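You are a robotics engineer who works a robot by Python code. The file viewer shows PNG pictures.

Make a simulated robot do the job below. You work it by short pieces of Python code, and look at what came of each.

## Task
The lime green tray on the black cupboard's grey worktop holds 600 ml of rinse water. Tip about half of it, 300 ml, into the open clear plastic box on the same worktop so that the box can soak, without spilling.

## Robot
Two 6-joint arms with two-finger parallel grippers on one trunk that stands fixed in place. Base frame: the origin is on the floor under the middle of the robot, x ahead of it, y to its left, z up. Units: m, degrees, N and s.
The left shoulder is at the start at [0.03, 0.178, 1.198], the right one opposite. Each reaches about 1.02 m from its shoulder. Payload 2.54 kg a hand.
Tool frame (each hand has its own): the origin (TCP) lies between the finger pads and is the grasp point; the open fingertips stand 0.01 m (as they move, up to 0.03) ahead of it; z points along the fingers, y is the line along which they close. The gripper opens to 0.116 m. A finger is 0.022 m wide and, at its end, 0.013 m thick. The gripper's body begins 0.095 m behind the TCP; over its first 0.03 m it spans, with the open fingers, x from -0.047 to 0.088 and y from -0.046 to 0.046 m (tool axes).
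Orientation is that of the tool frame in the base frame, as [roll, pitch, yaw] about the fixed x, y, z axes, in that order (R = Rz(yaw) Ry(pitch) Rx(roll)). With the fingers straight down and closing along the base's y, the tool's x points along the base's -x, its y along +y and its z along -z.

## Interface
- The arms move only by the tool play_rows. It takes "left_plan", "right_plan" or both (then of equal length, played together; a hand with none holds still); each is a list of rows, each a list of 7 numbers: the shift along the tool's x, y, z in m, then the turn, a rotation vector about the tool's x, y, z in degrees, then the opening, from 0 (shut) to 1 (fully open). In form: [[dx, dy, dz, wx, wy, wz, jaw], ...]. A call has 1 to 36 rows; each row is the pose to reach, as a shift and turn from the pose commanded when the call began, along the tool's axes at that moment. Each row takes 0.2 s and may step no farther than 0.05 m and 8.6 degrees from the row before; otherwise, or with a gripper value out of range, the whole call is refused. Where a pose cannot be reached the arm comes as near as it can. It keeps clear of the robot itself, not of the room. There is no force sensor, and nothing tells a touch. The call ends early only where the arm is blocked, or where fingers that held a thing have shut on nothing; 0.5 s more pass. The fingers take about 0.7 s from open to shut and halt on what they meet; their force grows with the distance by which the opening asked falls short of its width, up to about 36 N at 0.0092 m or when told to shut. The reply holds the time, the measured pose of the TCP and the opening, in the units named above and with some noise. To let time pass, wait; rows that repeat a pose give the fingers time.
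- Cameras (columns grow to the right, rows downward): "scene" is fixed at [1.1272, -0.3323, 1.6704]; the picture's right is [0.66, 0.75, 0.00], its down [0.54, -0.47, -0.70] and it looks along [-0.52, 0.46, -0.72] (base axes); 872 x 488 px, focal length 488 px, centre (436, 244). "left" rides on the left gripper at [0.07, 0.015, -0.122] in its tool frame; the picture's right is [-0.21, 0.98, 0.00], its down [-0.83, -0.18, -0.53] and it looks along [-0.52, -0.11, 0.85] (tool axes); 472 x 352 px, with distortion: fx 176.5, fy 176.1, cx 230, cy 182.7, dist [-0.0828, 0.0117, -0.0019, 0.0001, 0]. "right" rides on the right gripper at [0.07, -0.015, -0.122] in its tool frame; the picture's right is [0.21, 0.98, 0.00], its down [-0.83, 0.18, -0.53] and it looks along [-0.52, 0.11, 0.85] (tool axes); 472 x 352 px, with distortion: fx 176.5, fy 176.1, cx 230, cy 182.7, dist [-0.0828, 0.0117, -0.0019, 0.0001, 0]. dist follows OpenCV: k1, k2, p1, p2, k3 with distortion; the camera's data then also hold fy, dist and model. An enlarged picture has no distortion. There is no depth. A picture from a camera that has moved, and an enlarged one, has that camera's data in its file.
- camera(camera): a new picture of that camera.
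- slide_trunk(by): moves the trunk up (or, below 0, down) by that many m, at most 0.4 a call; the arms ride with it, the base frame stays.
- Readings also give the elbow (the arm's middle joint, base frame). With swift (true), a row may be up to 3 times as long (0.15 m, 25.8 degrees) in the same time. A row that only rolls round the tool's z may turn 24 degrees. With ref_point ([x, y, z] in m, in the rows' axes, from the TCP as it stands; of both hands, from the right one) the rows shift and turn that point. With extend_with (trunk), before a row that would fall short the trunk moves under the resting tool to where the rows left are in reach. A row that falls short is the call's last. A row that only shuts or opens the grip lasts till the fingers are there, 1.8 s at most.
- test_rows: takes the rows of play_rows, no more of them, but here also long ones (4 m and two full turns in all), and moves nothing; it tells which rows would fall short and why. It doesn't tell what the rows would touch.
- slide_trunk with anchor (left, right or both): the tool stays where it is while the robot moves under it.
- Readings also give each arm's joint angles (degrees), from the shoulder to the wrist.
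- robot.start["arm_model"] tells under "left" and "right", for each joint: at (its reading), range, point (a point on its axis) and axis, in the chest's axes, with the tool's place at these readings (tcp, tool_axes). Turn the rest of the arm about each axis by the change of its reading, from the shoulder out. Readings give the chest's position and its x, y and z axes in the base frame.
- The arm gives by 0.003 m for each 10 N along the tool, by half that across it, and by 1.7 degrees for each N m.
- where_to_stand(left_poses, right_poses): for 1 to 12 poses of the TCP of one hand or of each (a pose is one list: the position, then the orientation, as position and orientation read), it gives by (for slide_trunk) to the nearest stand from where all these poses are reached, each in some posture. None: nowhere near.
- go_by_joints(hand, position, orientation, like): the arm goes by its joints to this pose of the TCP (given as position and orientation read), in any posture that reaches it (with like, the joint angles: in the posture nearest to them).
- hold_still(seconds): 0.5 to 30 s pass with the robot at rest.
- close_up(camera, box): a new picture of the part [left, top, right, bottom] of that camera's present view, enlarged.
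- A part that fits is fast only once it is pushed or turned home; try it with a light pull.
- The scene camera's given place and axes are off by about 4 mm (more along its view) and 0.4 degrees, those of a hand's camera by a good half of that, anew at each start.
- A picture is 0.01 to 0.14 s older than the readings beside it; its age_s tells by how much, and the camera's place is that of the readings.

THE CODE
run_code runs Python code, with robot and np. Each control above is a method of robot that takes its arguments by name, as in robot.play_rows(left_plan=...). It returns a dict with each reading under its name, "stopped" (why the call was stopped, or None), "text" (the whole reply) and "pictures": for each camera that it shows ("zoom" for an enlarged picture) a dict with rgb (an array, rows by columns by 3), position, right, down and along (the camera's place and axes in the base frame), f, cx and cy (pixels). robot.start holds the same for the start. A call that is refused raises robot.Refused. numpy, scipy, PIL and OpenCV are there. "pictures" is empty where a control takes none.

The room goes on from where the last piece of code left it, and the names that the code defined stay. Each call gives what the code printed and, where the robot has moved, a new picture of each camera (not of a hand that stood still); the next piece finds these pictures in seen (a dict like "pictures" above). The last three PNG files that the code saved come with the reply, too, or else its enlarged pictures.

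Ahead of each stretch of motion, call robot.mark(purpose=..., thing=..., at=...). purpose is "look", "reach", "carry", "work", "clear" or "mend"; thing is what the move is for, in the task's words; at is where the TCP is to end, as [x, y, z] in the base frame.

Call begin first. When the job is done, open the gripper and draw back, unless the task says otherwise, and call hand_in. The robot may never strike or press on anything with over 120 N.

Request:
begin()

```text
The code runs in /workdir/runs/start0.
t: 0.0
left_position: [0.4735, 0.2449, 1.2802]
left_orientation: [-179.9, 0.0, 179.9]
left_width: 0.1162
left_joint angles: [8.6, 3.1, 0.0, 94.1, 0.0, 89.9, -8.6]
left_elbow: [0.0471, 0.1828, 1.5507]
right_position: [0.4704, -0.1264, 1.2133]
right_orientation: [180.0, 0.1, 180.0]
right_width: 0.1158
right_joint angles: [-6.8, 4.2, 0.0, 106.0, 0.0, 89.9, 6.8]
right_elbow: [0.0565, -0.1766, 1.5534]
trunk travel left (down, up): [-0.246, 0.294]
chest position: [0.002, 0.0, 1.1966]
chest axes: [[1.0, 0.0, -0.0022], [0.0, 1.0, -0.0003], [0.0022, 0.0003, 1.0]]
at 0 s; pictures: scene, right, left
```

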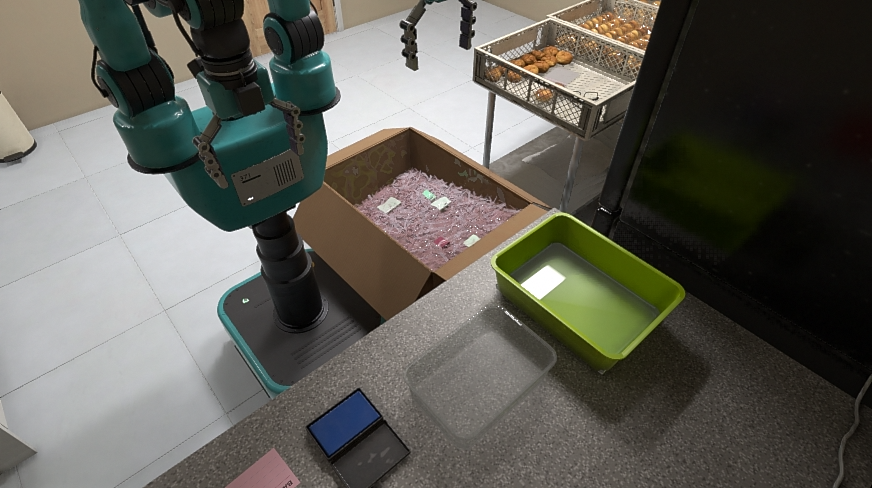

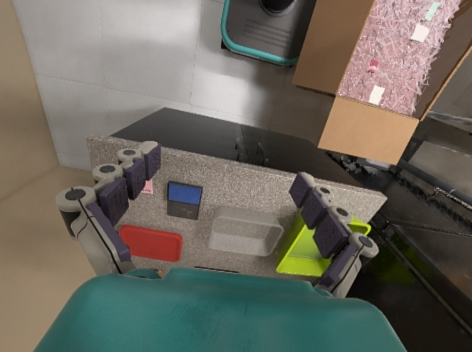

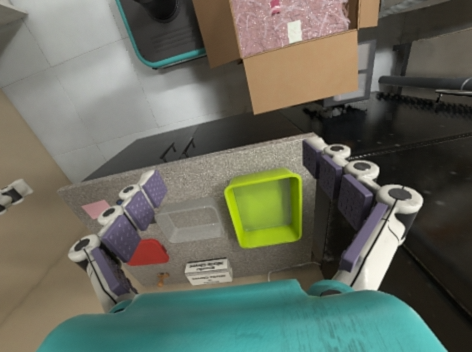

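```python
import json
s=robot.start
for k,v in s.items():
    if k not in('pictures','text'): print(k,v)
for k,p in s['pictures'].items():
    print(k,{a:b for a,b in p.items() if a!='rgb'})
from PIL import Image
z1=robot.close_up(camera='scene',box=[470,190,710,390])
z2=robot.close_up(camera='scene',box=[390,280,590,460])
z3=robot.close_up(camera='left',box=[140,140,330,290])
print({a:b for a,b in z1['pictures']['zoom'].items() if a!='rgb'}, z1['pictures']['zoom']['rgb'].shape)
```

```text
stopped None
t 0.0
left_position [0.4735, 0.2449, 1.2802]
left_orientation [-179.9, 0.0, 179.9]
left_width 0.1162
left_joint angles [8.6, 3.1, 0.0, 94.1, 0.0, 89.9, -8.6]
left_elbow [0.0471, 0.1828, 1.5507]
right_position [0.4704, -0.1264, 1.2133]
right_orientation [180.0, 0.1, 180.0]
right_width 0.1158
right_joint angles [-6.8, 4.2, 0.0, 106.0, 0.0, 89.9, 6.8]
right_elbow [0.0565, -0.1766, 1.5534]
trunk travel left (down, up) [-0.246, 0.294]
chest position [0.002, 0.0, 1.1966]
chest axes [[1.0, 0.0, -0.0022], [0.0, 1.0, -0.0003], [0.0022, 0.0003, 1.0]]
arm_model {'left': {'at': [8.58, 3.15, 0.0, 94.11, 0.01, 89.92, -8.59], 'range': [[-129.0, 129.0], [-52.0, 84.0], [0.0, 0.0], [28.0, 167.0], [-164.0, 164.0], [-115.0, 115.0], [-172.0, 172.0]], 'point': [[0.0277, 0.1778, -0.1623], [0.0273, 0.1778, 0.0014], [0.0328, 0.1786, 0.1074], [0.0457, 0.1806, 0.3545], [0.3677, 0.2292, 0.3319], [0.4666, 0.2441, 0.3321], [0.4668, 0.2441, 0.2671]], 'axis': [[-0.0022, -0.0003, 1.0], [0.0, 0.0, 0.0], [0.0, 0.0, 0.0], [0.0, 0.0, 0.0], [-0.9888, -0.1492, -0.0022], [-0.1492, 0.9888, -0.0002], [-0.0036, -0.0003, 1.0]], 'slides': [False, False, False, False, False, False, False], 'tcp': [0.4675, 0.2442, 0.0871], 'tool_axes': [[-1.0, 0.0001, -0.0036], [0.0001, 1.0, 0.0003], [0.0036, 0.0003, -1.0]]}, 'right':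 {'at': [-6.84, 4.16, 0.0, 105.97, -0.01, 89.89, 6.82], 'range': [[-129.0, 129.0], [-52.0, 84.0], [0.0, 0.0], [28.0, 167.0], [-164.0, 164.0], [-115.0, 115.0], [-172.0, 172.0]], 'point': [[0.0277, -0.1784, -0.1624], [0.0273, -0.1785, 0.0013], [0.0347, -0.1776, 0.1071], [0.052, -0.1755, 0.3541], [0.3637, -0.1381, 0.2649], [0.463, -0.1262, 0.2652], [0.4633, -0.1262, 0.2002]], 'axis': [[0.0022, 0.0003, -1.0], [0.0, 0.0, 0.0], [0.0, 0.0, 0.0], [0.0, 0.0, 0.0], [0.9929, 0.1191, 0.0022], [-0.1191, 0.9929, -0.0001], [0.0041, 0.0004, -1.0]], 'slides': [False, False, False, False, False, False, False], 'tcp': [0.4641, -0.1261, 0.0202], 'tool_axes': [[-1.0, -0.0003, -0.0041], [-0.0003, 1.0, 0.0004], [0.0041, 0.0004, -1.0]]}}
scene {'position': array([ 1.1272, -0.3323,  1.6704]), 'right': array([0.6592, 0.7519, 0.    ]), 'down': array([ 0.54  , -0.4734, -0.6959]), 'along': array([-0.5233,  0.4588, -0.7182]), 'f': 488.0, 'cx': 436.0, 'cy': 244.0, 'age_s': 0.096}
right {'position': array([ 0.3988, -0.1413,  1.3354]), 'right': array([-2.154e-01,  9.765e-01, -4.000e-04]), 'down': array([0.8257, 0.1824, 0.5338]), 'along': array([ 0.5213,  0.1147, -0.8456]), 'f': 176.5, 'cx': 230.0, 'cy': 182.7, 'fy': 176.1, 'dist': array([-0.0828,  0.0117, -0.0019,  0.0001,  0.    ]), 'model': 'radial', 'age_s': 0.046}
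left {'position': array([0.4044, 0.2601, 1.402 ]), 'right': array([2.139e-01, 9.769e-01, 4.000e-04]), 'down': array([ 0.8261, -0.181 ,  0.5336]), 'along': array([ 0.5213, -0.1137, -0.8458]), 'f': 176.5, 'cx': 230.0, 'cy': 182.7, 'fy': 176.1, 'dist': array([-0.0828,  0.0117, -0.0019,  0.0001,  0.    ]), 'model': 'radial', 'age_s': 0.042}
{'position': array([ 1.1272, -0.3323,  1.6704]), 'right': array([0.6592, 0.7519, 0.    ]), 'down': array([ 0.54  , -0.4734, -0.6959]), 'along': array([-0.5233,  0.4588, -0.7182]), 'f': 1190.8, 'cx': 60.2, 'cy': 131.8, 'age_s': 0.096} (488, 872, 3)
at 0 s; pictures: 002_zoom.png, 003_zoom.png, 004_zoom.png
```

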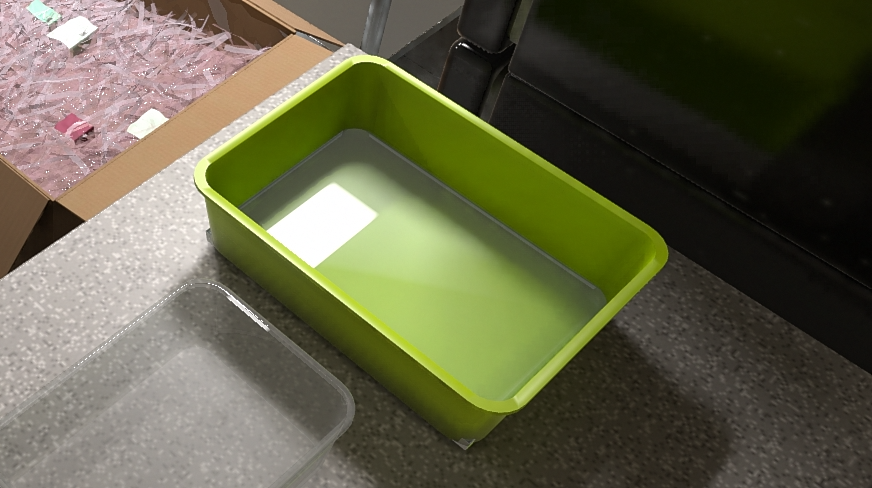

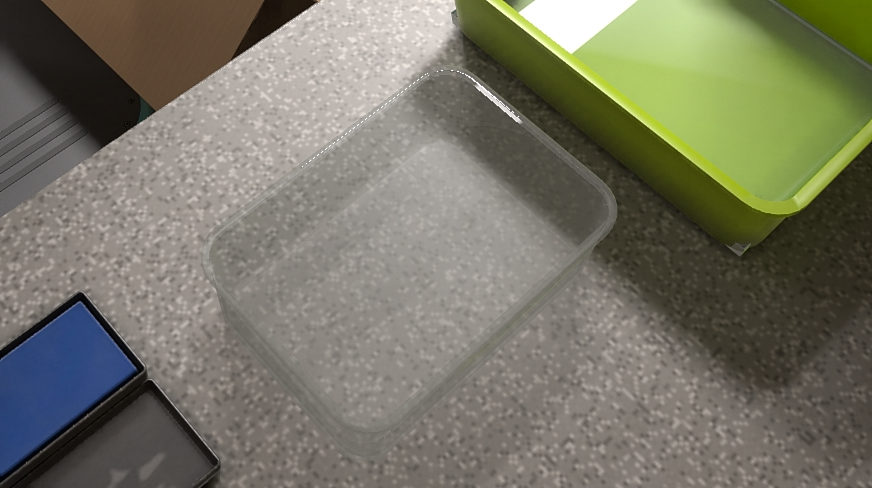

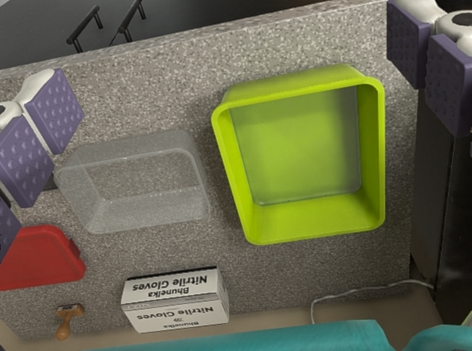

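```python
import cv2
from scipy.spatial.transform import Rotation as Rot
from scipy.optimize import least_squares
def ray(p,u,v):
    if 'dist' in p and p['dist'] is not None:
        K=np.array([[p['f'],0,p['cx']],[0,p.get('fy',p['f']),p['cy']],[0,0,1]])
        x,y=cv2.undistortPoints(np.array([[[u,v]]],float),K,np.array(p['dist']))[0,0]
    else:
        x=(u-p['cx'])/p['f'];y=(v-p['cy'])/p.get('fy',p['f'])
    d=np.array(p['along'])+x*np.array(p['right'])+y*np.array(p['down'])
    return np.array(p['position']),d/np.linalg.norm(d)
def proj(p,X):
    X=np.atleast_2d(X)-p['position']
    z=X@p['along'];x=X@p['right']/z;y=X@p['down']/z
    if 'dist' in p and p['dist'] is not None:
        k1,k2,p1,p2,k3=p['dist'];r2=x*x+y*y;f=1+k1*r2+k2*r2*r2+k3*r2**3
        x,y=x*f+2*p1*x*y+p2*(r2+2*x*x),y*f+p1*(r2+2*y*y)+2*p2*x*y
    return np.c_[p['cx']+p['f']*x,p['cy']+p.get('fy',p['f'])*y]
def onz(p,u,v,z):
    o,d=ray(p,u,v);return o+d*(z-o[2])/d[2]
def tri(*obs):
    A=np.zeros((3,3));b=np.zeros(3);rs=[]
    for p,u,v in obs:
        o,d=ray(p,u,v);M=np.eye(3)-np.outer(d,d);A+=M;b+=M@o;rs.append((o,M))
    X=np.linalg.solve(A,b)
    return X,[round(float(np.linalg.norm(M@(X-o))),4) for o,M in rs]
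np.set_printoptions(precision=4,suppress=True)
Z1=z1['pictures']['zoom'];Z2=z2['pictures']['zoom'];Z3=z3['pictures']['zoom']
Z4=robot.close_up(camera='left',box=[210,160,320,255])['pictures']['zoom']
Z5=robot.close_up(camera='right',box=[200,195,340,290])['pictures']['zoom']
Z6=robot.close_up(camera='left',box=[150,185,235,250])['pictures']['zoom']
for n,Z in (('a',Z4),('b',Z5),('c',Z6)):
    Image.fromarray(Z['rgb']).resize((944,704),Image.LANCZOS).save(n+'.png')
```

```text
at 0 s; pictures: a.png, b.png, c.png
```

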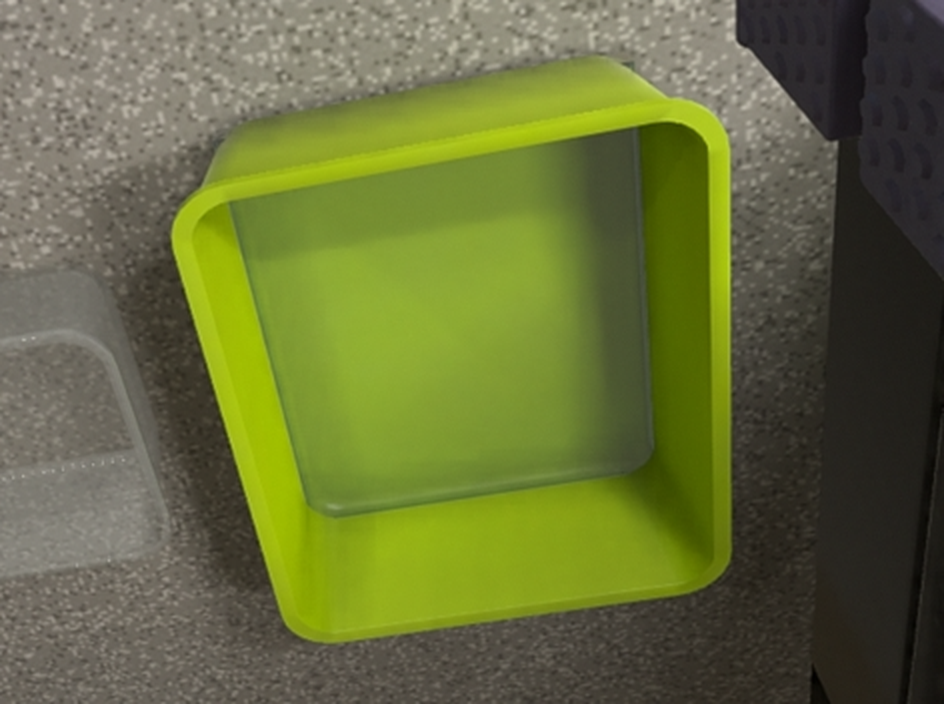

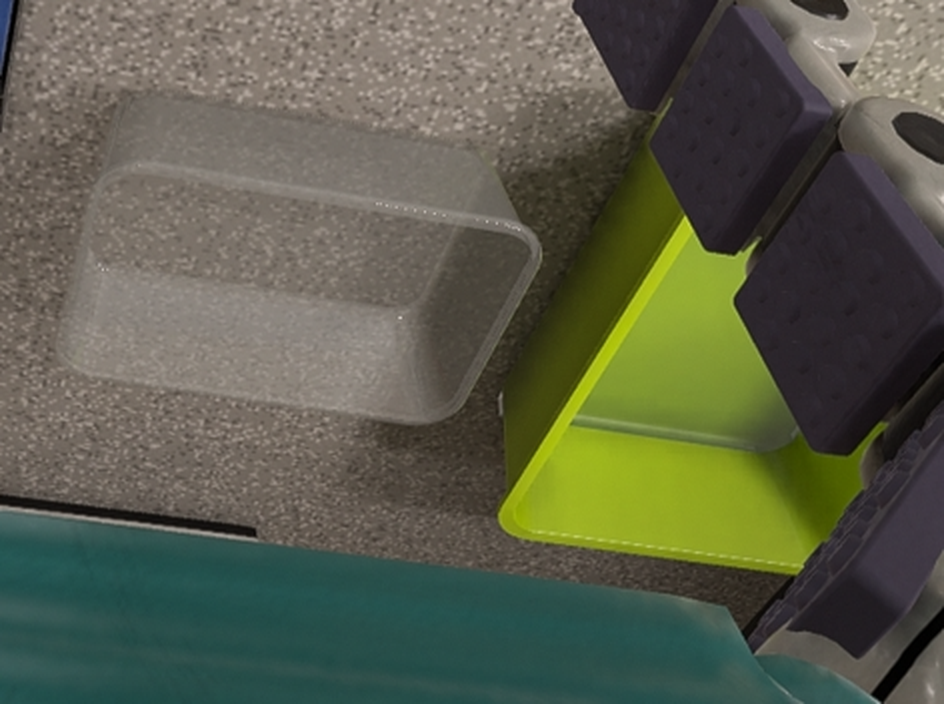

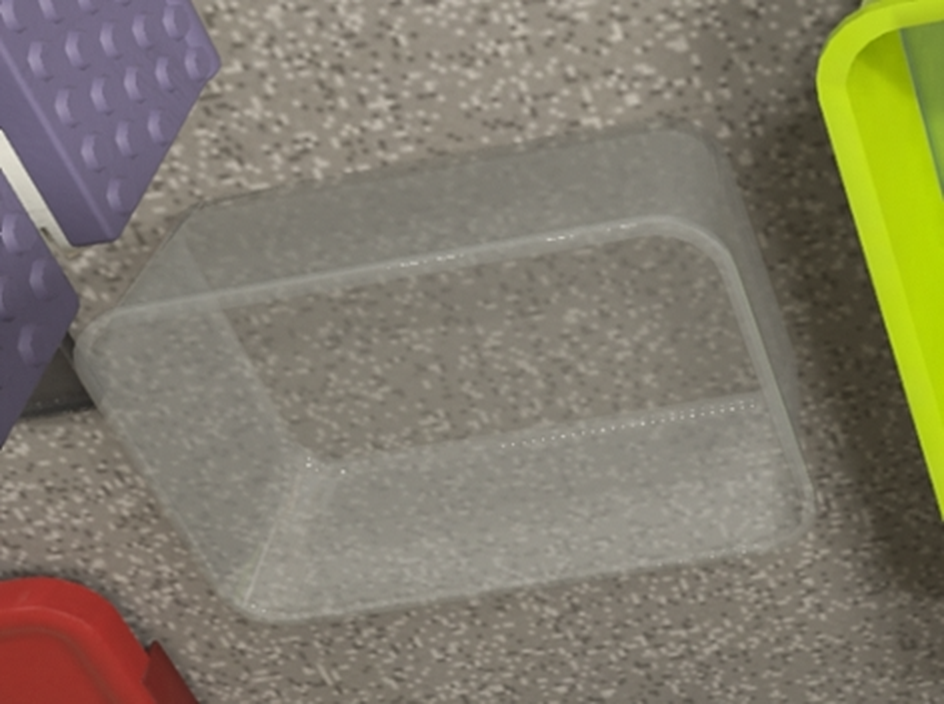

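```python
def sdf(P,cx,cy,a,b,r,yaw):
    c,s_=np.cos(yaw),np.sin(yaw)
    d=P[:,:2]-[cx,cy];q=np.abs(np.c_[d[:,0]*c+d[:,1]*s_,-d[:,0]*s_+d[:,1]*c])-[a-r,b-r]
    return np.linalg.norm(np.maximum(q,0),axis=1)+np.minimum(q.max(1),0)-r
def rr(cx,cy,a,b,r,yaw,z,n=10):
    P=[]
    for k,(sx,sy) in enumerate(((1,1),(-1,1),(-1,-1),(1,-1))):
        for t in np.linspace(k*np.pi/2,(k+1)*np.pi/2,n):
            P.append([sx*(a-r)+r*np.cos(t),sy*(b-r)+r*np.sin(t)])
    P=np.array(P);c,s_=np.cos(yaw),np.sin(yaw)
    return np.c_[cx+P[:,0]*c-P[:,1]*s_,cy+P[:,0]*s_+P[:,1]*c,np.full(len(P),z)]
def fit(obs,x0):
    def res(x):
        return np.concatenate([sdf(np.array([onz(p,u,v,x[6]) for u,v in pts]),*x[:6]) for p,pts in obs])
    r=least_squares(res,x0);return r.x,r.fun
h2=lambda L:[((u+.5)/2-.5,(v+.5)/2-.5) for u,v in L]
tobs=[(Z4,h2([(172,240),(180,210),(205,185),(670,98),(700,103),(726,130),(731,160),(731,400),(731,555),(720,580),(695,593),(500,620),(335,642),(300,637),(283,615)])),
(Z1,[(194,178),(200,161),(350,60),(368,55),(385,60),(520,143),(650,226),(668,250),(662,268),(520,407),(497,412),(472,405),(205,196)]),
(Z5,h2([(499,518),(520,539),(790,573),(560,415)]))]
xt,r=fit(tobs,[.7,.25,.15,.1,.02,0,.95]);print(xt,r)
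bobs=[(Z2,[(203,260),(215,232),(305,164),(420,77),(447,68),(470,75),(540,128),(605,185),(617,210),(608,237),(500,332),(400,420),(370,432),(340,422),(215,290)]),
(Z6,h2([(75,355),(100,318),(400,257),(650,215),(700,226),(735,265),(815,490),(805,530),(760,552),(500,593),(290,622),(240,612),(150,480)])),
(Z5,h2([(100,180),(140,162),(350,196),(510,221),(542,255),(465,400),(420,424),(250,400),(80,372),(58,345)]))]
xb,r=fit(bobs,[.7,0,.07,.1,.02,0,.92]);print(xb,r)
S=s['pictures']['scene'];L0=s['pictures']['left'];R0=s['pictures']['right']
print('water corner',tri((Z1,465,448),(Z5,250,201)))
print('table corner',tri((Z1,349,43),(L0,312,133),(R0,388,198)))
Z7=robot.close_up(camera='scene',box=[210,370,430,488])['pictures']['zoom']
Z8=robot.close_up(camera='right',box=[135,165,215,225])['pictures']['zoom']
Z9=robot.close_up(camera='left',box=[270,100,400,300])['pictures']['zoom']
Image.fromarray(Z7['rgb']).save('a.png')
for n,Z in (('b',Z8),('c',Z9)):
    Image.fromarray(Z['rgb']).resize((944,704),Image.LANCZOS).save(n+'.png')
```

```text
[0.8557 0.294  0.1586 0.1206 0.0297 0.0033 0.9453] [ 0.0009  0.0016  0.0035  0.0032  0.0036  0.0024  0.0024  0.0022  0.002
  0.0036  0.0018 -0.0013 -0.002   0.0004 -0.0002 -0.0003 -0.0022 -0.0063
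 -0.004  -0.004  -0.0019 -0.003  -0.0045 -0.0035 -0.0048 -0.0017  0.0021
  0.0019 -0.0003  0.006   0.0056 -0.0034]
[0.8551 0.0093 0.0826 0.1175 0.0265 0.0008 0.9322] [-0.0009 -0.0017 -0.002  -0.002  -0.0029 -0.003  -0.     -0.0017 -0.0015
  0.0012 -0.0007 -0.0022 -0.0014 -0.0002  0.0017  0.0027  0.0022  0.0041
  0.0039  0.0027 -0.0001  0.0008 -0.0018 -0.0023 -0.0013 -0.0017  0.0011
  0.0005 -0.0024 -0.0012 -0.0018 -0.001   0.0015  0.0026  0.0057  0.0035
  0.0012 -0.0017]
water corner (array([0.989 , 0.1914, 0.871 ]), [0.0021, 0.0021])
table corner (array([0.6279, 0.4904, 0.8561]), [0.0072, 0.0146, 0.0088])
at 0 s; pictures: a.png, b.png, c.png
```

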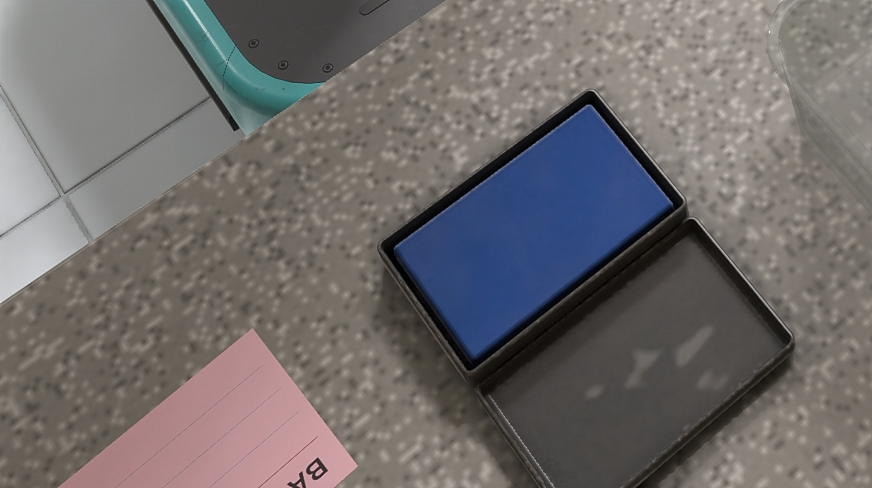

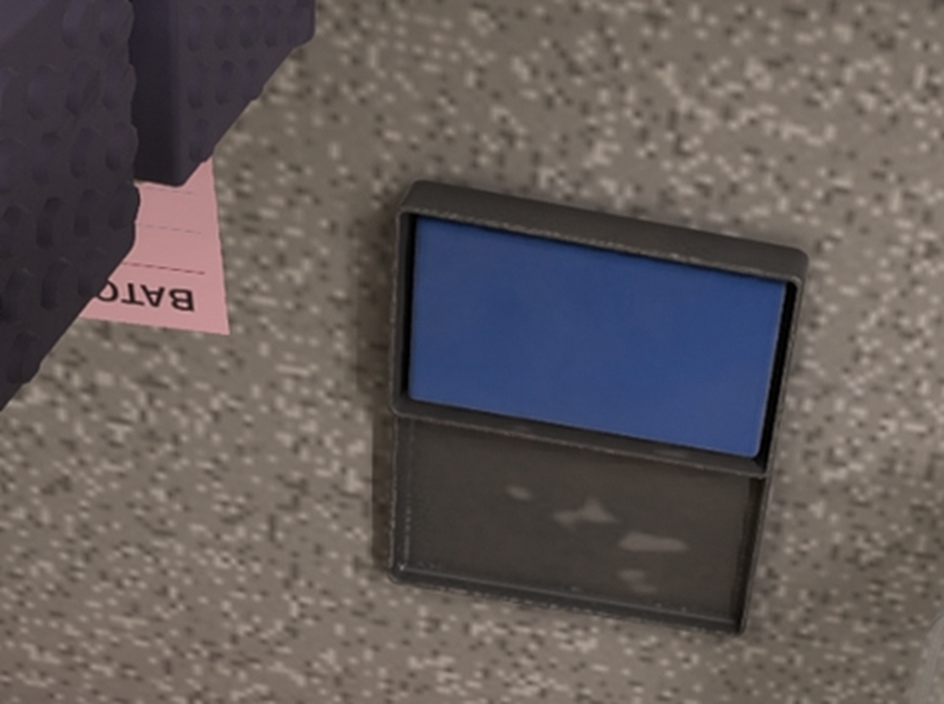

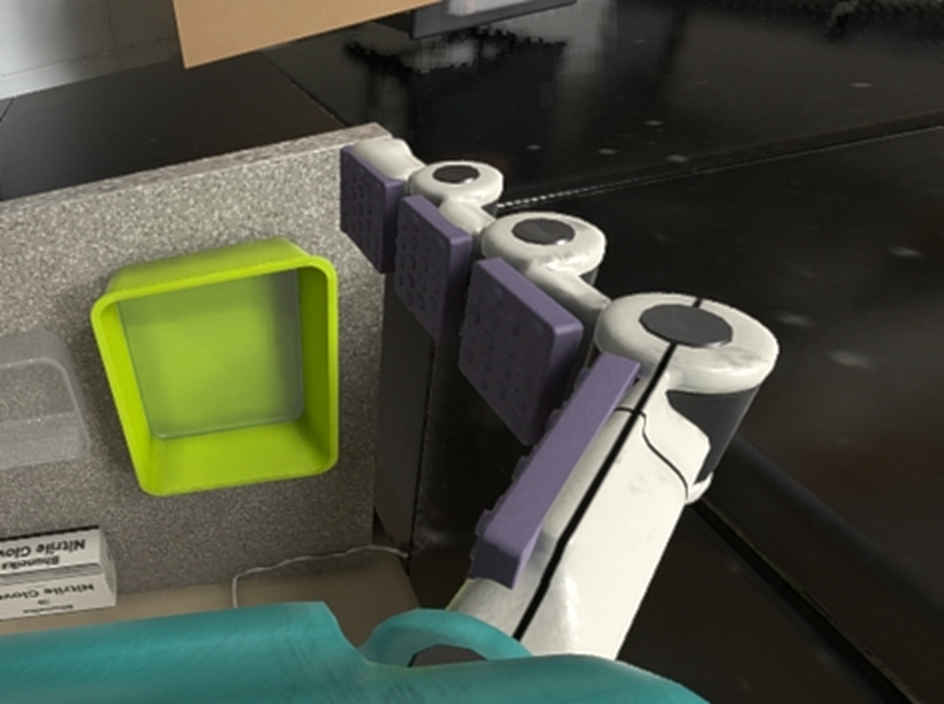

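```python
print(tri((Z7,358,466),(Z8,114.5,166.5)))
print(tri((Z7,591,104),(Z8,392,141)),tri((Z7,394,248),(Z8,208,110)),tri((Z7,473,363),(Z8,205,199)))
def ortho(p,z,x0=.6,x1=1.25,y0=-.45,y1=.55,res=.001):
    xs=np.arange(x0,x1,res);ys=np.arange(y0,y1,res)
    X,Y=np.meshgrid(xs,ys,indexing='ij')
    uv=proj(p,np.c_[X.ravel(),Y.ravel(),np.full(X.size,z)]).astype(np.float32)
    return cv2.remap(p['rgb'],uv[:,0].reshape(X.shape),uv[:,1].reshape(X.shape),cv2.INTER_CUBIC)
Image.fromarray(np.vstack([ortho(S,.853),ortho(L0,.853)])).save('a.png')
Za=robot.close_up(camera='scene',box=[540,0,872,300])['pictures']['zoom']
Image.fromarray(np.clip(255*(Za['rgb']/255.)**.5,0,255).astype(np.uint8)).save('b.png')
Image.fromarray(np.clip(255*(L0['rgb']/255.)**.6,0,255).astype(np.uint8)).resize((1416,1056),Image.LANCZOS).save('c.png')
```

```text
(array([ 0.7891, -0.3186,  0.8627]), [0.0004, 0.0004])
(array([ 0.7285, -0.1627,  0.8737]), [0.0001, 0.0001]) (array([ 0.7285, -0.2632,  0.8755]), [0.0005, 0.0005]) (array([ 0.7908, -0.2634,  0.8757]), [0.0002, 0.0002])
at 0 s; pictures: a.png, b.png, c.png
```

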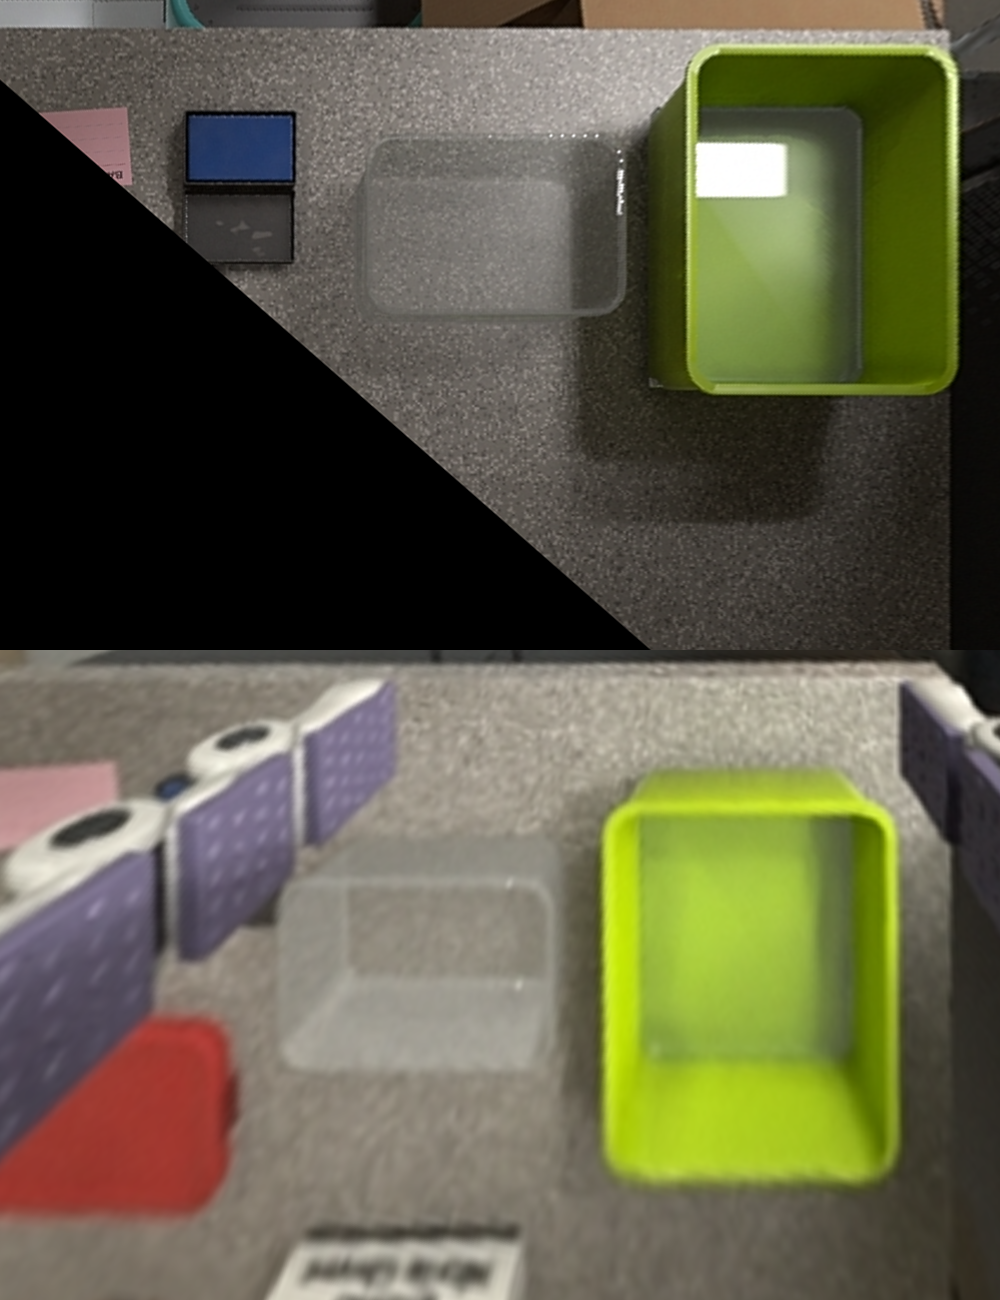

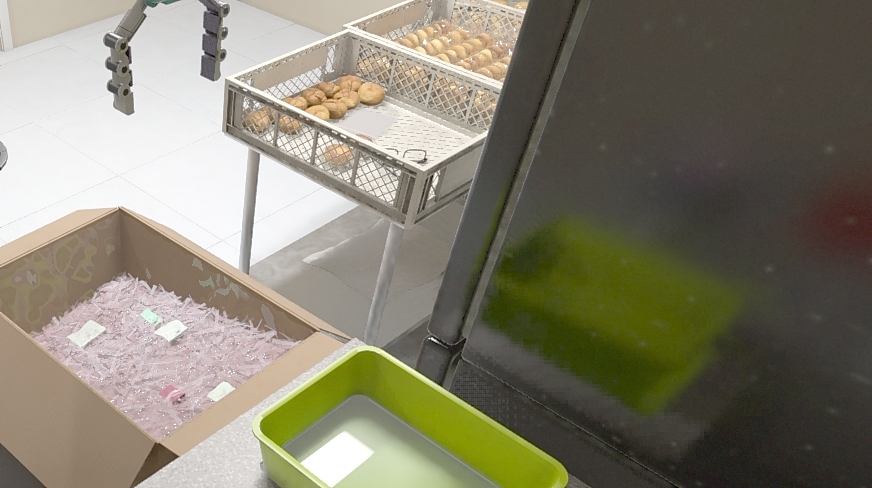

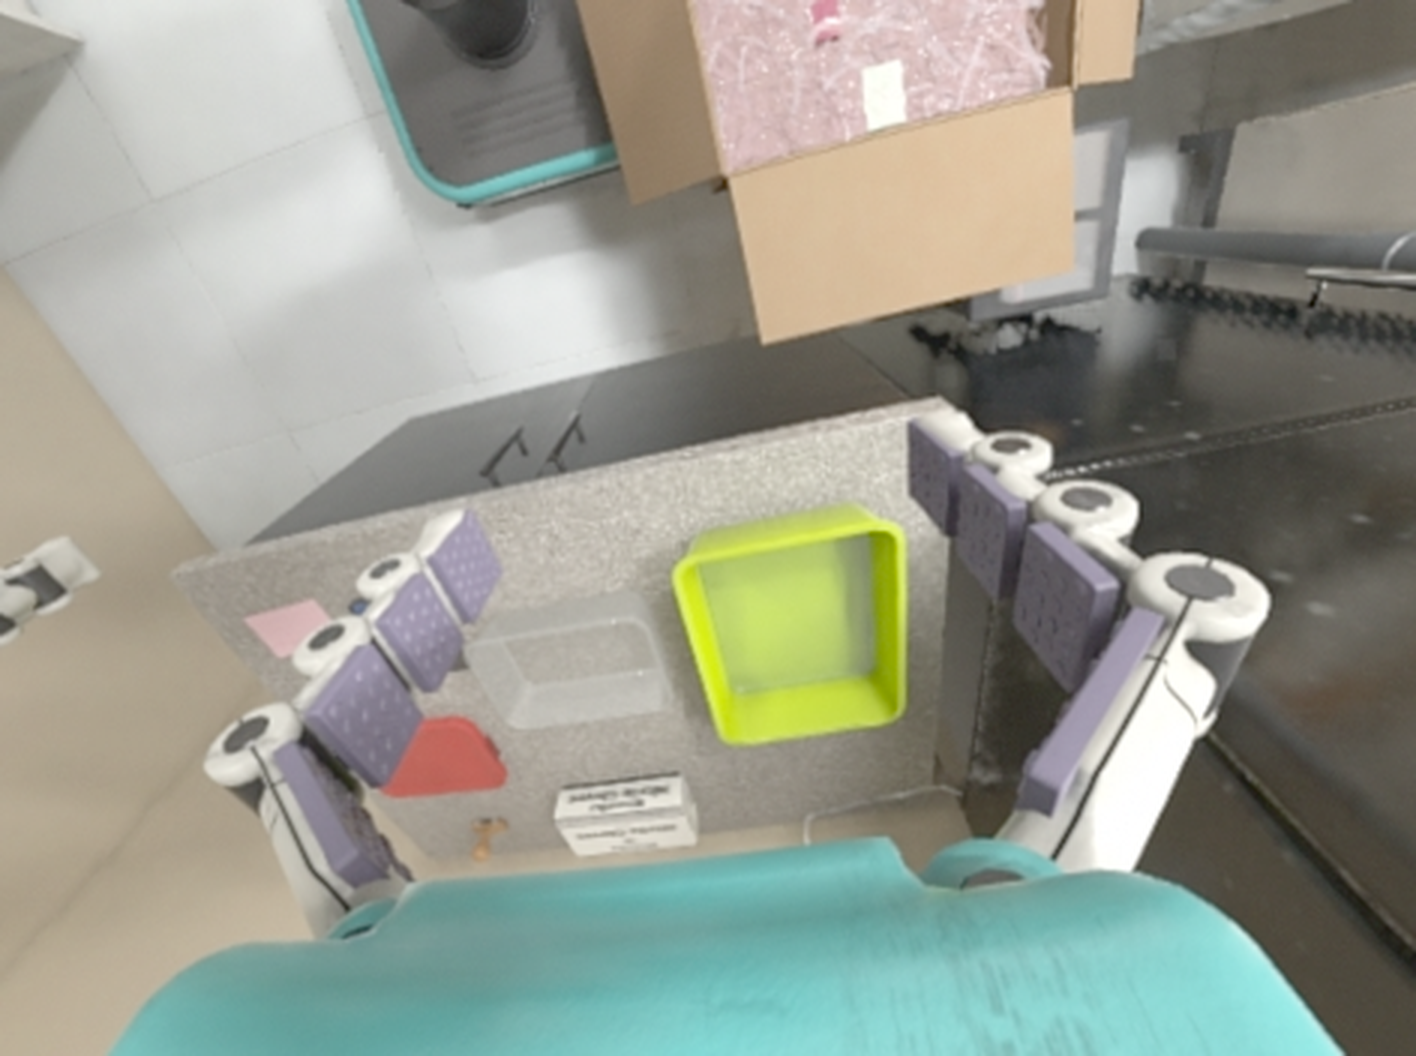

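```python
F1=robot.close_up(camera='scene',box=[170,70,330,200])['pictures']['zoom']
F2=robot.close_up(camera='scene',box=[370,0,515,81])['pictures']['zoom']
F3=robot.close_up(camera='scene',box=[550,305,695,386])['pictures']['zoom']
for n,Z in (('a',F1),('b',F2),('c',F3)):
    Image.fromarray(np.clip(255*(Z['rgb']/255.)**.7,0,255).astype(np.uint8)).resize((1744,976),Image.LANCZOS).save(n+'.png')
```

```text
at 0 s; pictures: a.png, b.png, c.png
```

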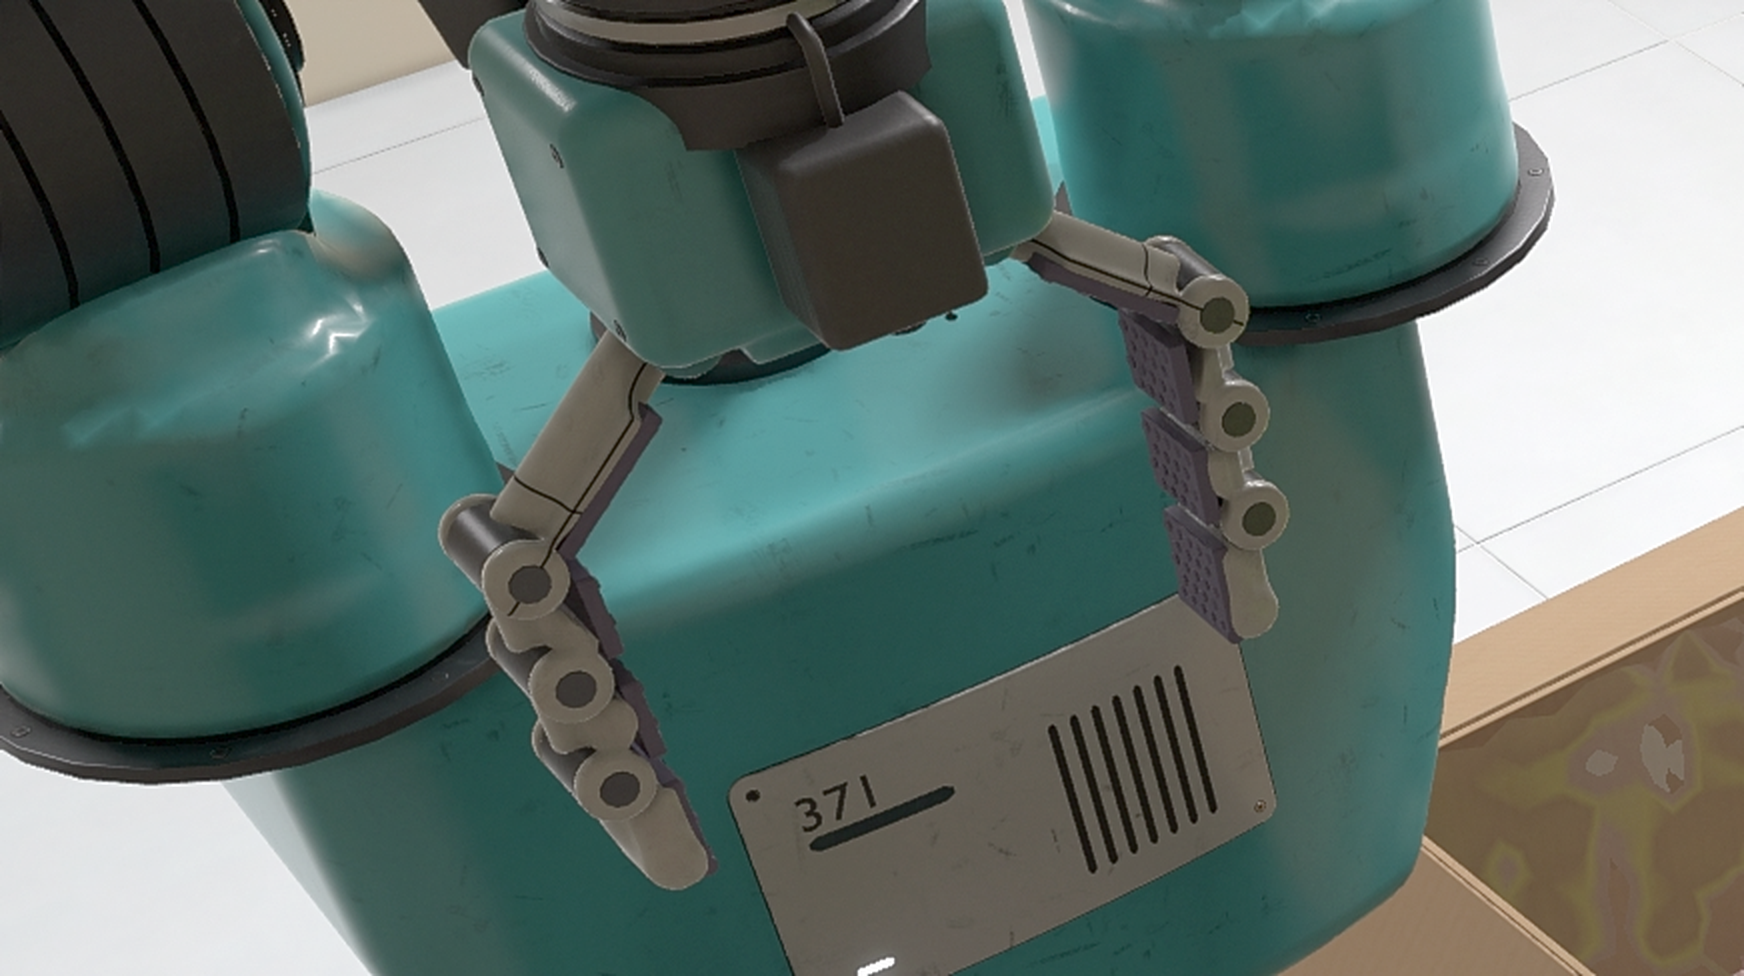

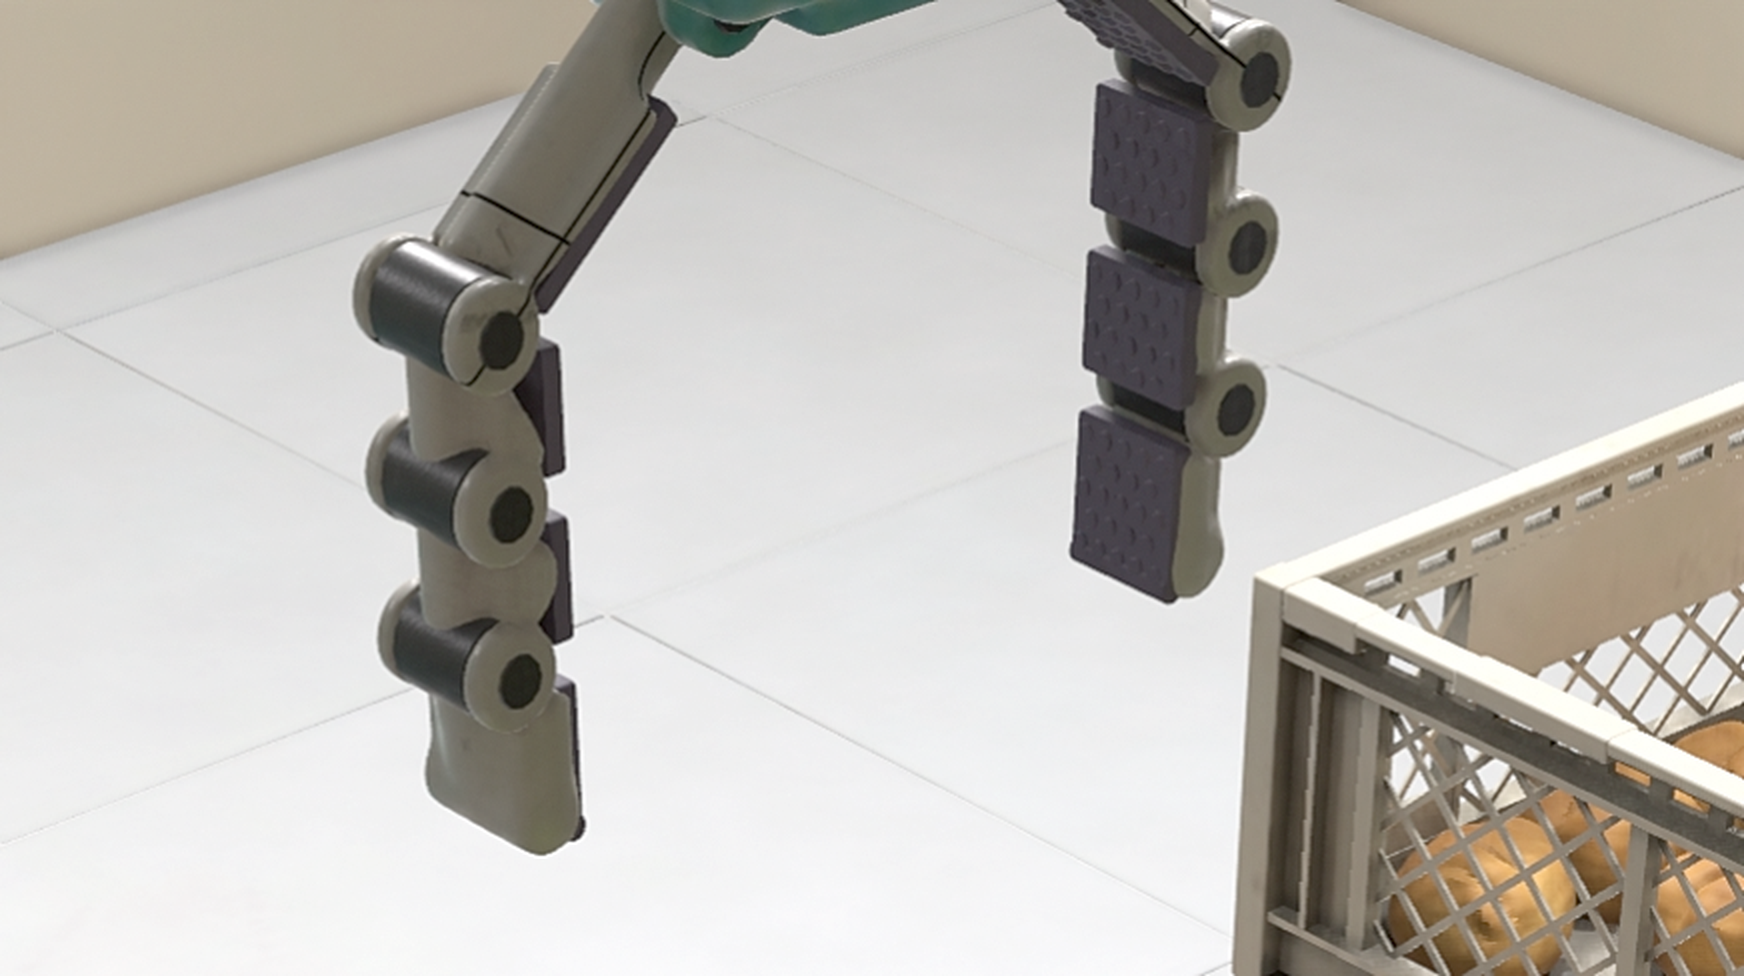

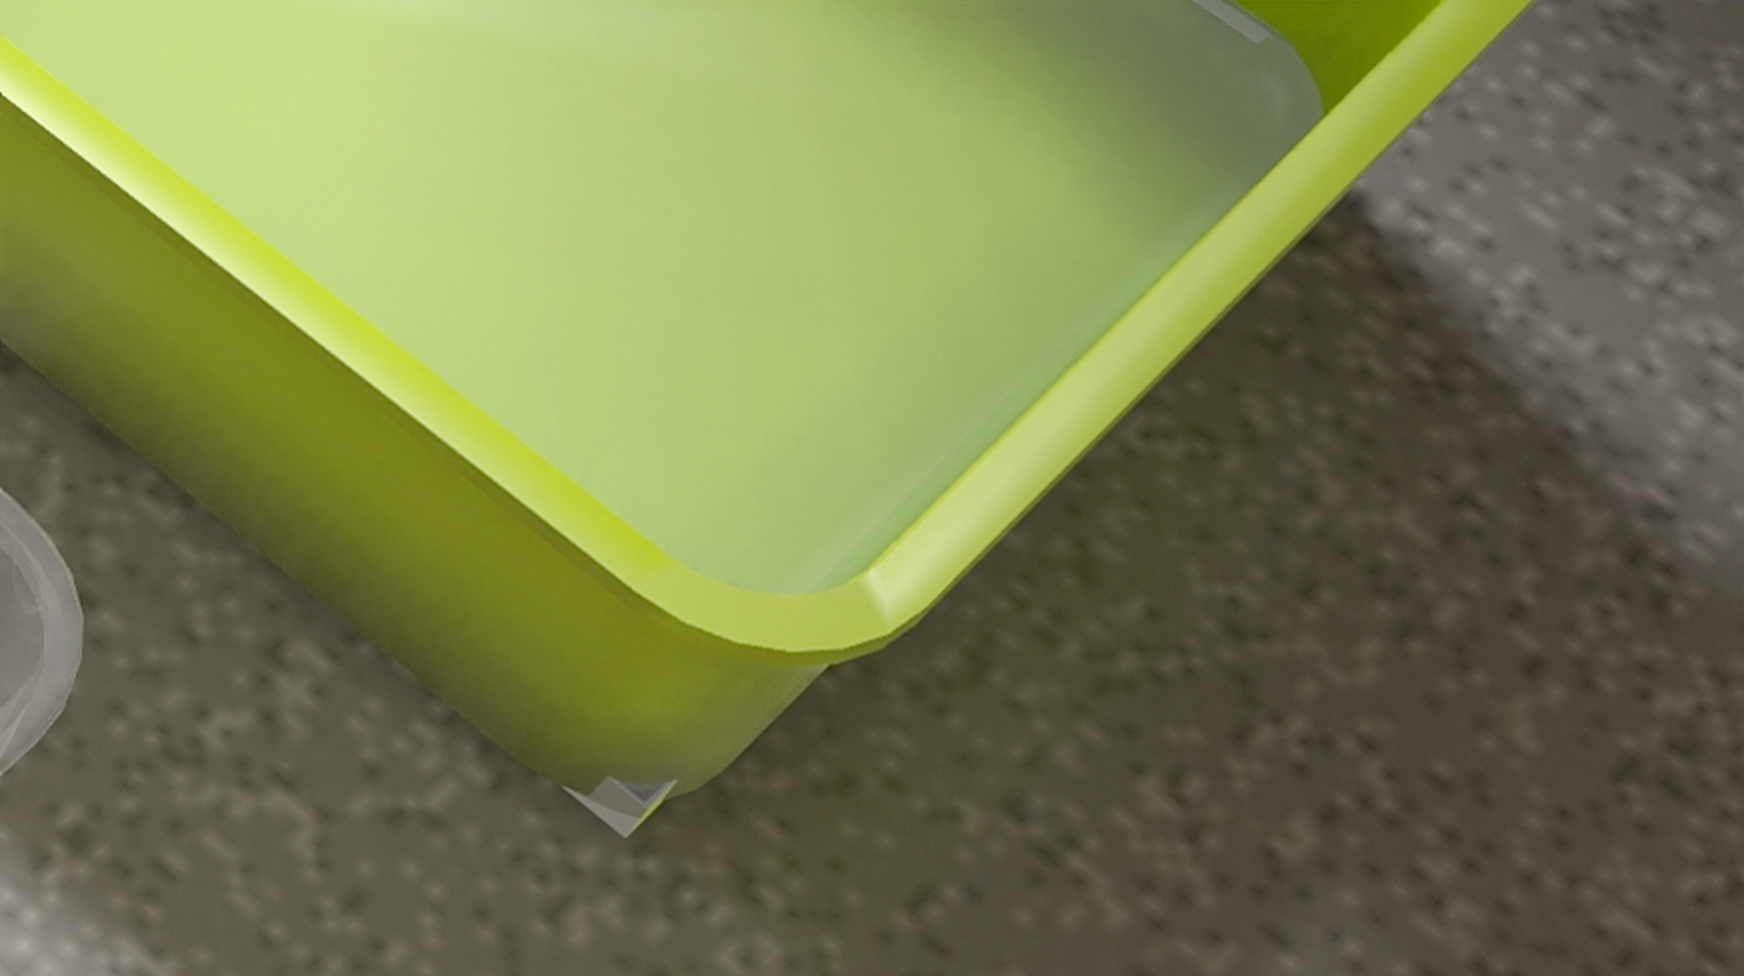

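```python
def zoom_at(cam,base,X,w):
    u,v=proj(base,X)[0];H,W=base['rgb'].shape[:2];h=w*H/W
    u=min(max(u,w/2),W-w/2);v=min(max(v,h/2),H-h/2)
    return robot.close_up(camera=cam,box=[int(u-w/2),int(v-h/2),int(u+w/2),int(v+h/2)])['pictures']['zoom']
def patch(p,x,y,z,half,res=.0005):
    g=cv2.cvtColor(ortho(p,z,x-half,x+half-1e-9,y-half,y+half-1e-9,res),cv2.COLOR_RGB2GRAY).astype(np.float32)
    return cv2.GaussianBlur(g,(0,0),1.2)-cv2.GaussianBlur(g,(0,0),8)
def match(pa,pb,x,y,z,half=.02,sr=.02,res=.0005):
    A=patch(pa,x,y,z,half);B=patch(pb,x,y,z,half+sr)
    c=cv2.matchTemplate(B,A,cv2.TM_CCOEFF_NORMED);i,j=np.unravel_index(c.argmax(),c.shape)
    di=dj=0
    if 0<i<c.shape[0]-1 and 0<j<c.shape[1]-1:
        di=.5*(c[i-1,j]-c[i+1,j])/(c[i-1,j]-2*c[i,j]+c[i+1,j]);dj=.5*(c[i,j-1]-c[i,j+1])/(c[i,j-1]-2*c[i,j]+c[i,j+1])
    return (i+di)*res-sr,(j+dj)*res-sr,c.max()
M=[]
for x,y in [(.67,.38),(.67,.25),(.67,.1),(.68,0),(.74,.05),(.74,-.08),(.67,-.2),(.98,.05),(.98,-.12),(1.08,.08),(1.05,-.08),(1.17,.4),(.85,-.135)]:
    X=[x,y,.862];a=zoom_at('scene',S,X,145)
    for nm,B in(('left',L0),('right',R0)):
        b=zoom_at(nm,B,X,70);dx,dy,c=match(a,b,x,y,.862)
        print(nm,x,y,round(dx,4),round(dy,4),round(float(c),2))
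        if c>.45: M.append((nm,a,proj(a,X)[0],b,proj(b,[x+dx,y+dy,.862])[0]))
```

```text
left 0.67 0.38 -0.0194 -0.0049 0.17
right 0.67 0.38 -0.0189 0.0089 0.23
left 0.67 0.25 0.0174 -0.0125 0.16
right 0.67 0.25 -0.0191 0.0084 0.14
left 0.67 0.1 -0.0067 0.0011 0.96
right 0.67 0.1 -0.0012 0.0022 0.6
left 0.68 0 -0.0057 -0.0002 0.96
right 0.68 0 -0.001 0.0015 0.98
left 0.74 0.05 -0.0054 0.0007 0.81
right 0.74 0.05 -0.0005 0.002 0.82
left 0.74 -0.08 0.0062 0.006 0.19
right 0.74 -0.08 -0.0003 0.001 0.91
left 0.67 -0.2 -0.0052 -0.0022 0.39
right 0.67 -0.2 -0.0011 0.0001 0.98
left 0.98 0.05 -0.0031 0.0024 0.96
right 0.98 0.05 0.0031 0.0016 0.97
left 0.98 -0.12 -0.0141 -0.0189 0.24
right 0.98 -0.12 -0.008 -0.0195 0.26
left 1.08 0.08 -0.0029 0.0034 0.98
right 1.08 0.08 0.0049 0.0023 0.97
left 1.05 -0.08 -0.02 -0.02 1.0
right 1.05 -0.08 -0.02 -0.02 1.0
left 1.17 0.4 -0.0027 0.0074 0.96
right 1.17 0.4 0.0061 0.0055 0.91
left 0.85 -0.135 -0.0032 -0.0001 0.77
right 0.85 -0.135 0.0013 0.0004 0.94
at 0 s; pictures: 051_zoom.png, 052_zoom.png, 053_zoom.png
```

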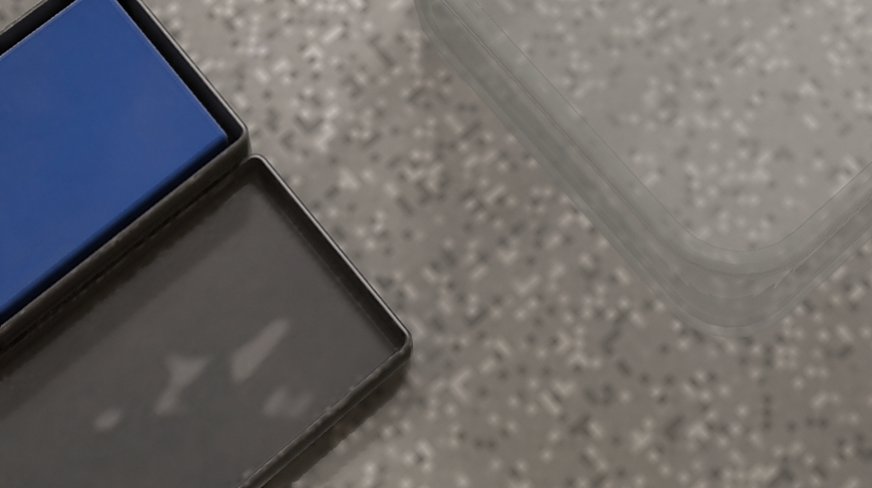

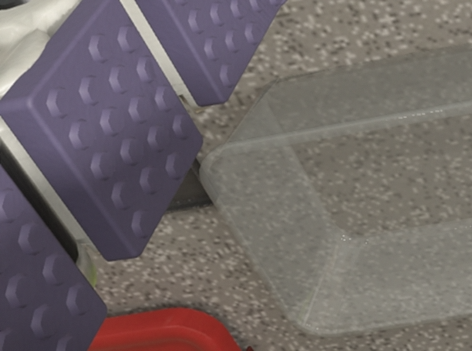

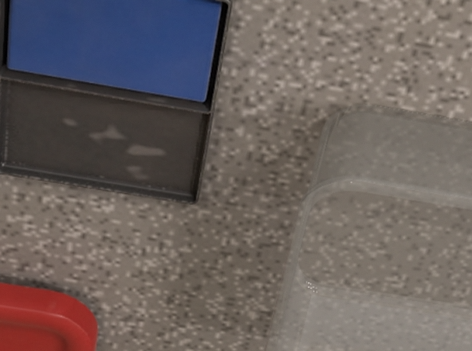

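```python
M=[m for m in M if np.linalg.norm(onz(m[1],*m[2],.862)-onz(m[3],*m[4],.862))<.012]
def corr(p,e):
    q=dict(p);A=np.c_[p['right'],p['down'],p['along']]
    U,_,Vt=np.linalg.svd(A);A=U@Vt
    q['position']=p['position']+A@e[:3];A=A@Rot.from_rotvec(e[3:]).as_matrix()
    q['right'],q['down'],q['along']=A.T;return q
sig=np.r_[[.004,.004,.006],[np.radians(.4)]*3,[.0023]*3,[np.radians(.23)]*3,[.0023]*3,[np.radians(.23)]*3]
idx={'scene':slice(0,6),'left':slice(6,12),'right':slice(12,18)}
def ba():
    def res(x):
        r=[x[:18]/sig]
        for nm,a,ua,b,ub in M:
            r.append((onz(corr(a,x[:6]),*ua,x[18])-onz(corr(b,x[idx[nm]]),*ub,x[18]))[:2]/.0003)
        return np.concatenate(r)
    r=least_squares(res,np.r_[np.zeros(18),.862],x_scale=.001)
    print(r.x,np.sqrt(np.diag(np.linalg.inv(r.jac.T@r.jac)))[18],np.abs(r.fun[18:]).max())
    return r.x
E=ba();ZT=E[18]
C=lambda p,n:corr(p,E[idx[n]])
xt,r=fit([(C(p,n),q) for (p,q),n in zip(tobs,('left','scene','right'))],xt);print(xt,r)
xb,r=fit([(C(p,n),q) for (p,q),n in zip(bobs,('scene','left','right'))],xb);print(xb,r)
# pad corners of left hand, +y finger
for uv in [(1100,80),(1092,205),(1090,250),(1083,362),(1080,410),(1070,555),(1175,603),(1208,120)]:
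    o,d=ray(C(F2,'scene'),uv[0]/2,uv[1]/2);X=o+d*(.2449+.058-o[1])/d[1];print(X-s['left_position'])
print(robot.where_to_stand(left_poses=[[.71,.294,.915,180,0,90]]))
```

```text
[-0.0013 -0.0039 -0.0006  0.003  -0.0024 -0.0021  0.0017 -0.0005  0.0033
 -0.0028 -0.0039  0.0017 -0.0014  0.0002 -0.0023  0.0048  0.0047 -0.0024
  0.8654] 0.0031711478348222747 1.1117071237850182
[0.8494 0.2926 0.1556 0.1198 0.0275 0.0019 0.9512] [-0.0003 -0.0003  0.0022  0.0018  0.0012 -0.0002  0.0004 -0.     -0.0003
  0.0021  0.002   0.0006 -0.0002  0.0009 -0.0003 -0.0003 -0.0006 -0.0031
 -0.001  -0.0015  0.0007 -0.0002 -0.0015 -0.0008 -0.0021 -0.0013  0.001
  0.0014 -0.0008  0.001  -0.0002 -0.0005]
[0.8497 0.0101 0.0823 0.1172 0.0277 0.0015 0.9359] [-0.0001 -0.001  -0.0012 -0.0009 -0.0008 -0.0016  0.0011 -0.0005 -0.0004
  0.0011 -0.0005 -0.0018 -0.0008 -0.0001  0.0017  0.0009 -0.0003  0.0012
  0.0011  0.0009 -0.0006 -0.0001 -0.0005 -0.0002  0.0007  0.0004  0.0023
 -0.0004 -0.0008  0.0006 -0.0001  0.0008  0.0005  0.0006  0.002   0.
 -0.0015 -0.0018]
[-0.0082  0.058   0.0644]
[-0.009   0.058   0.0462]
[-0.0091  0.058   0.0395]
[-0.0098  0.058   0.0225]
[-0.01    0.058   0.0151]
[-0.0112  0.058  -0.0081]
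[ 0.0128  0.058  -0.0077]
[0.0149 0.058  0.0651]
{'stopped': None, 'text': 'by: 0.0', 'by': 0.0, 'pictures': {}}
at 0 s; pictures: scene
```

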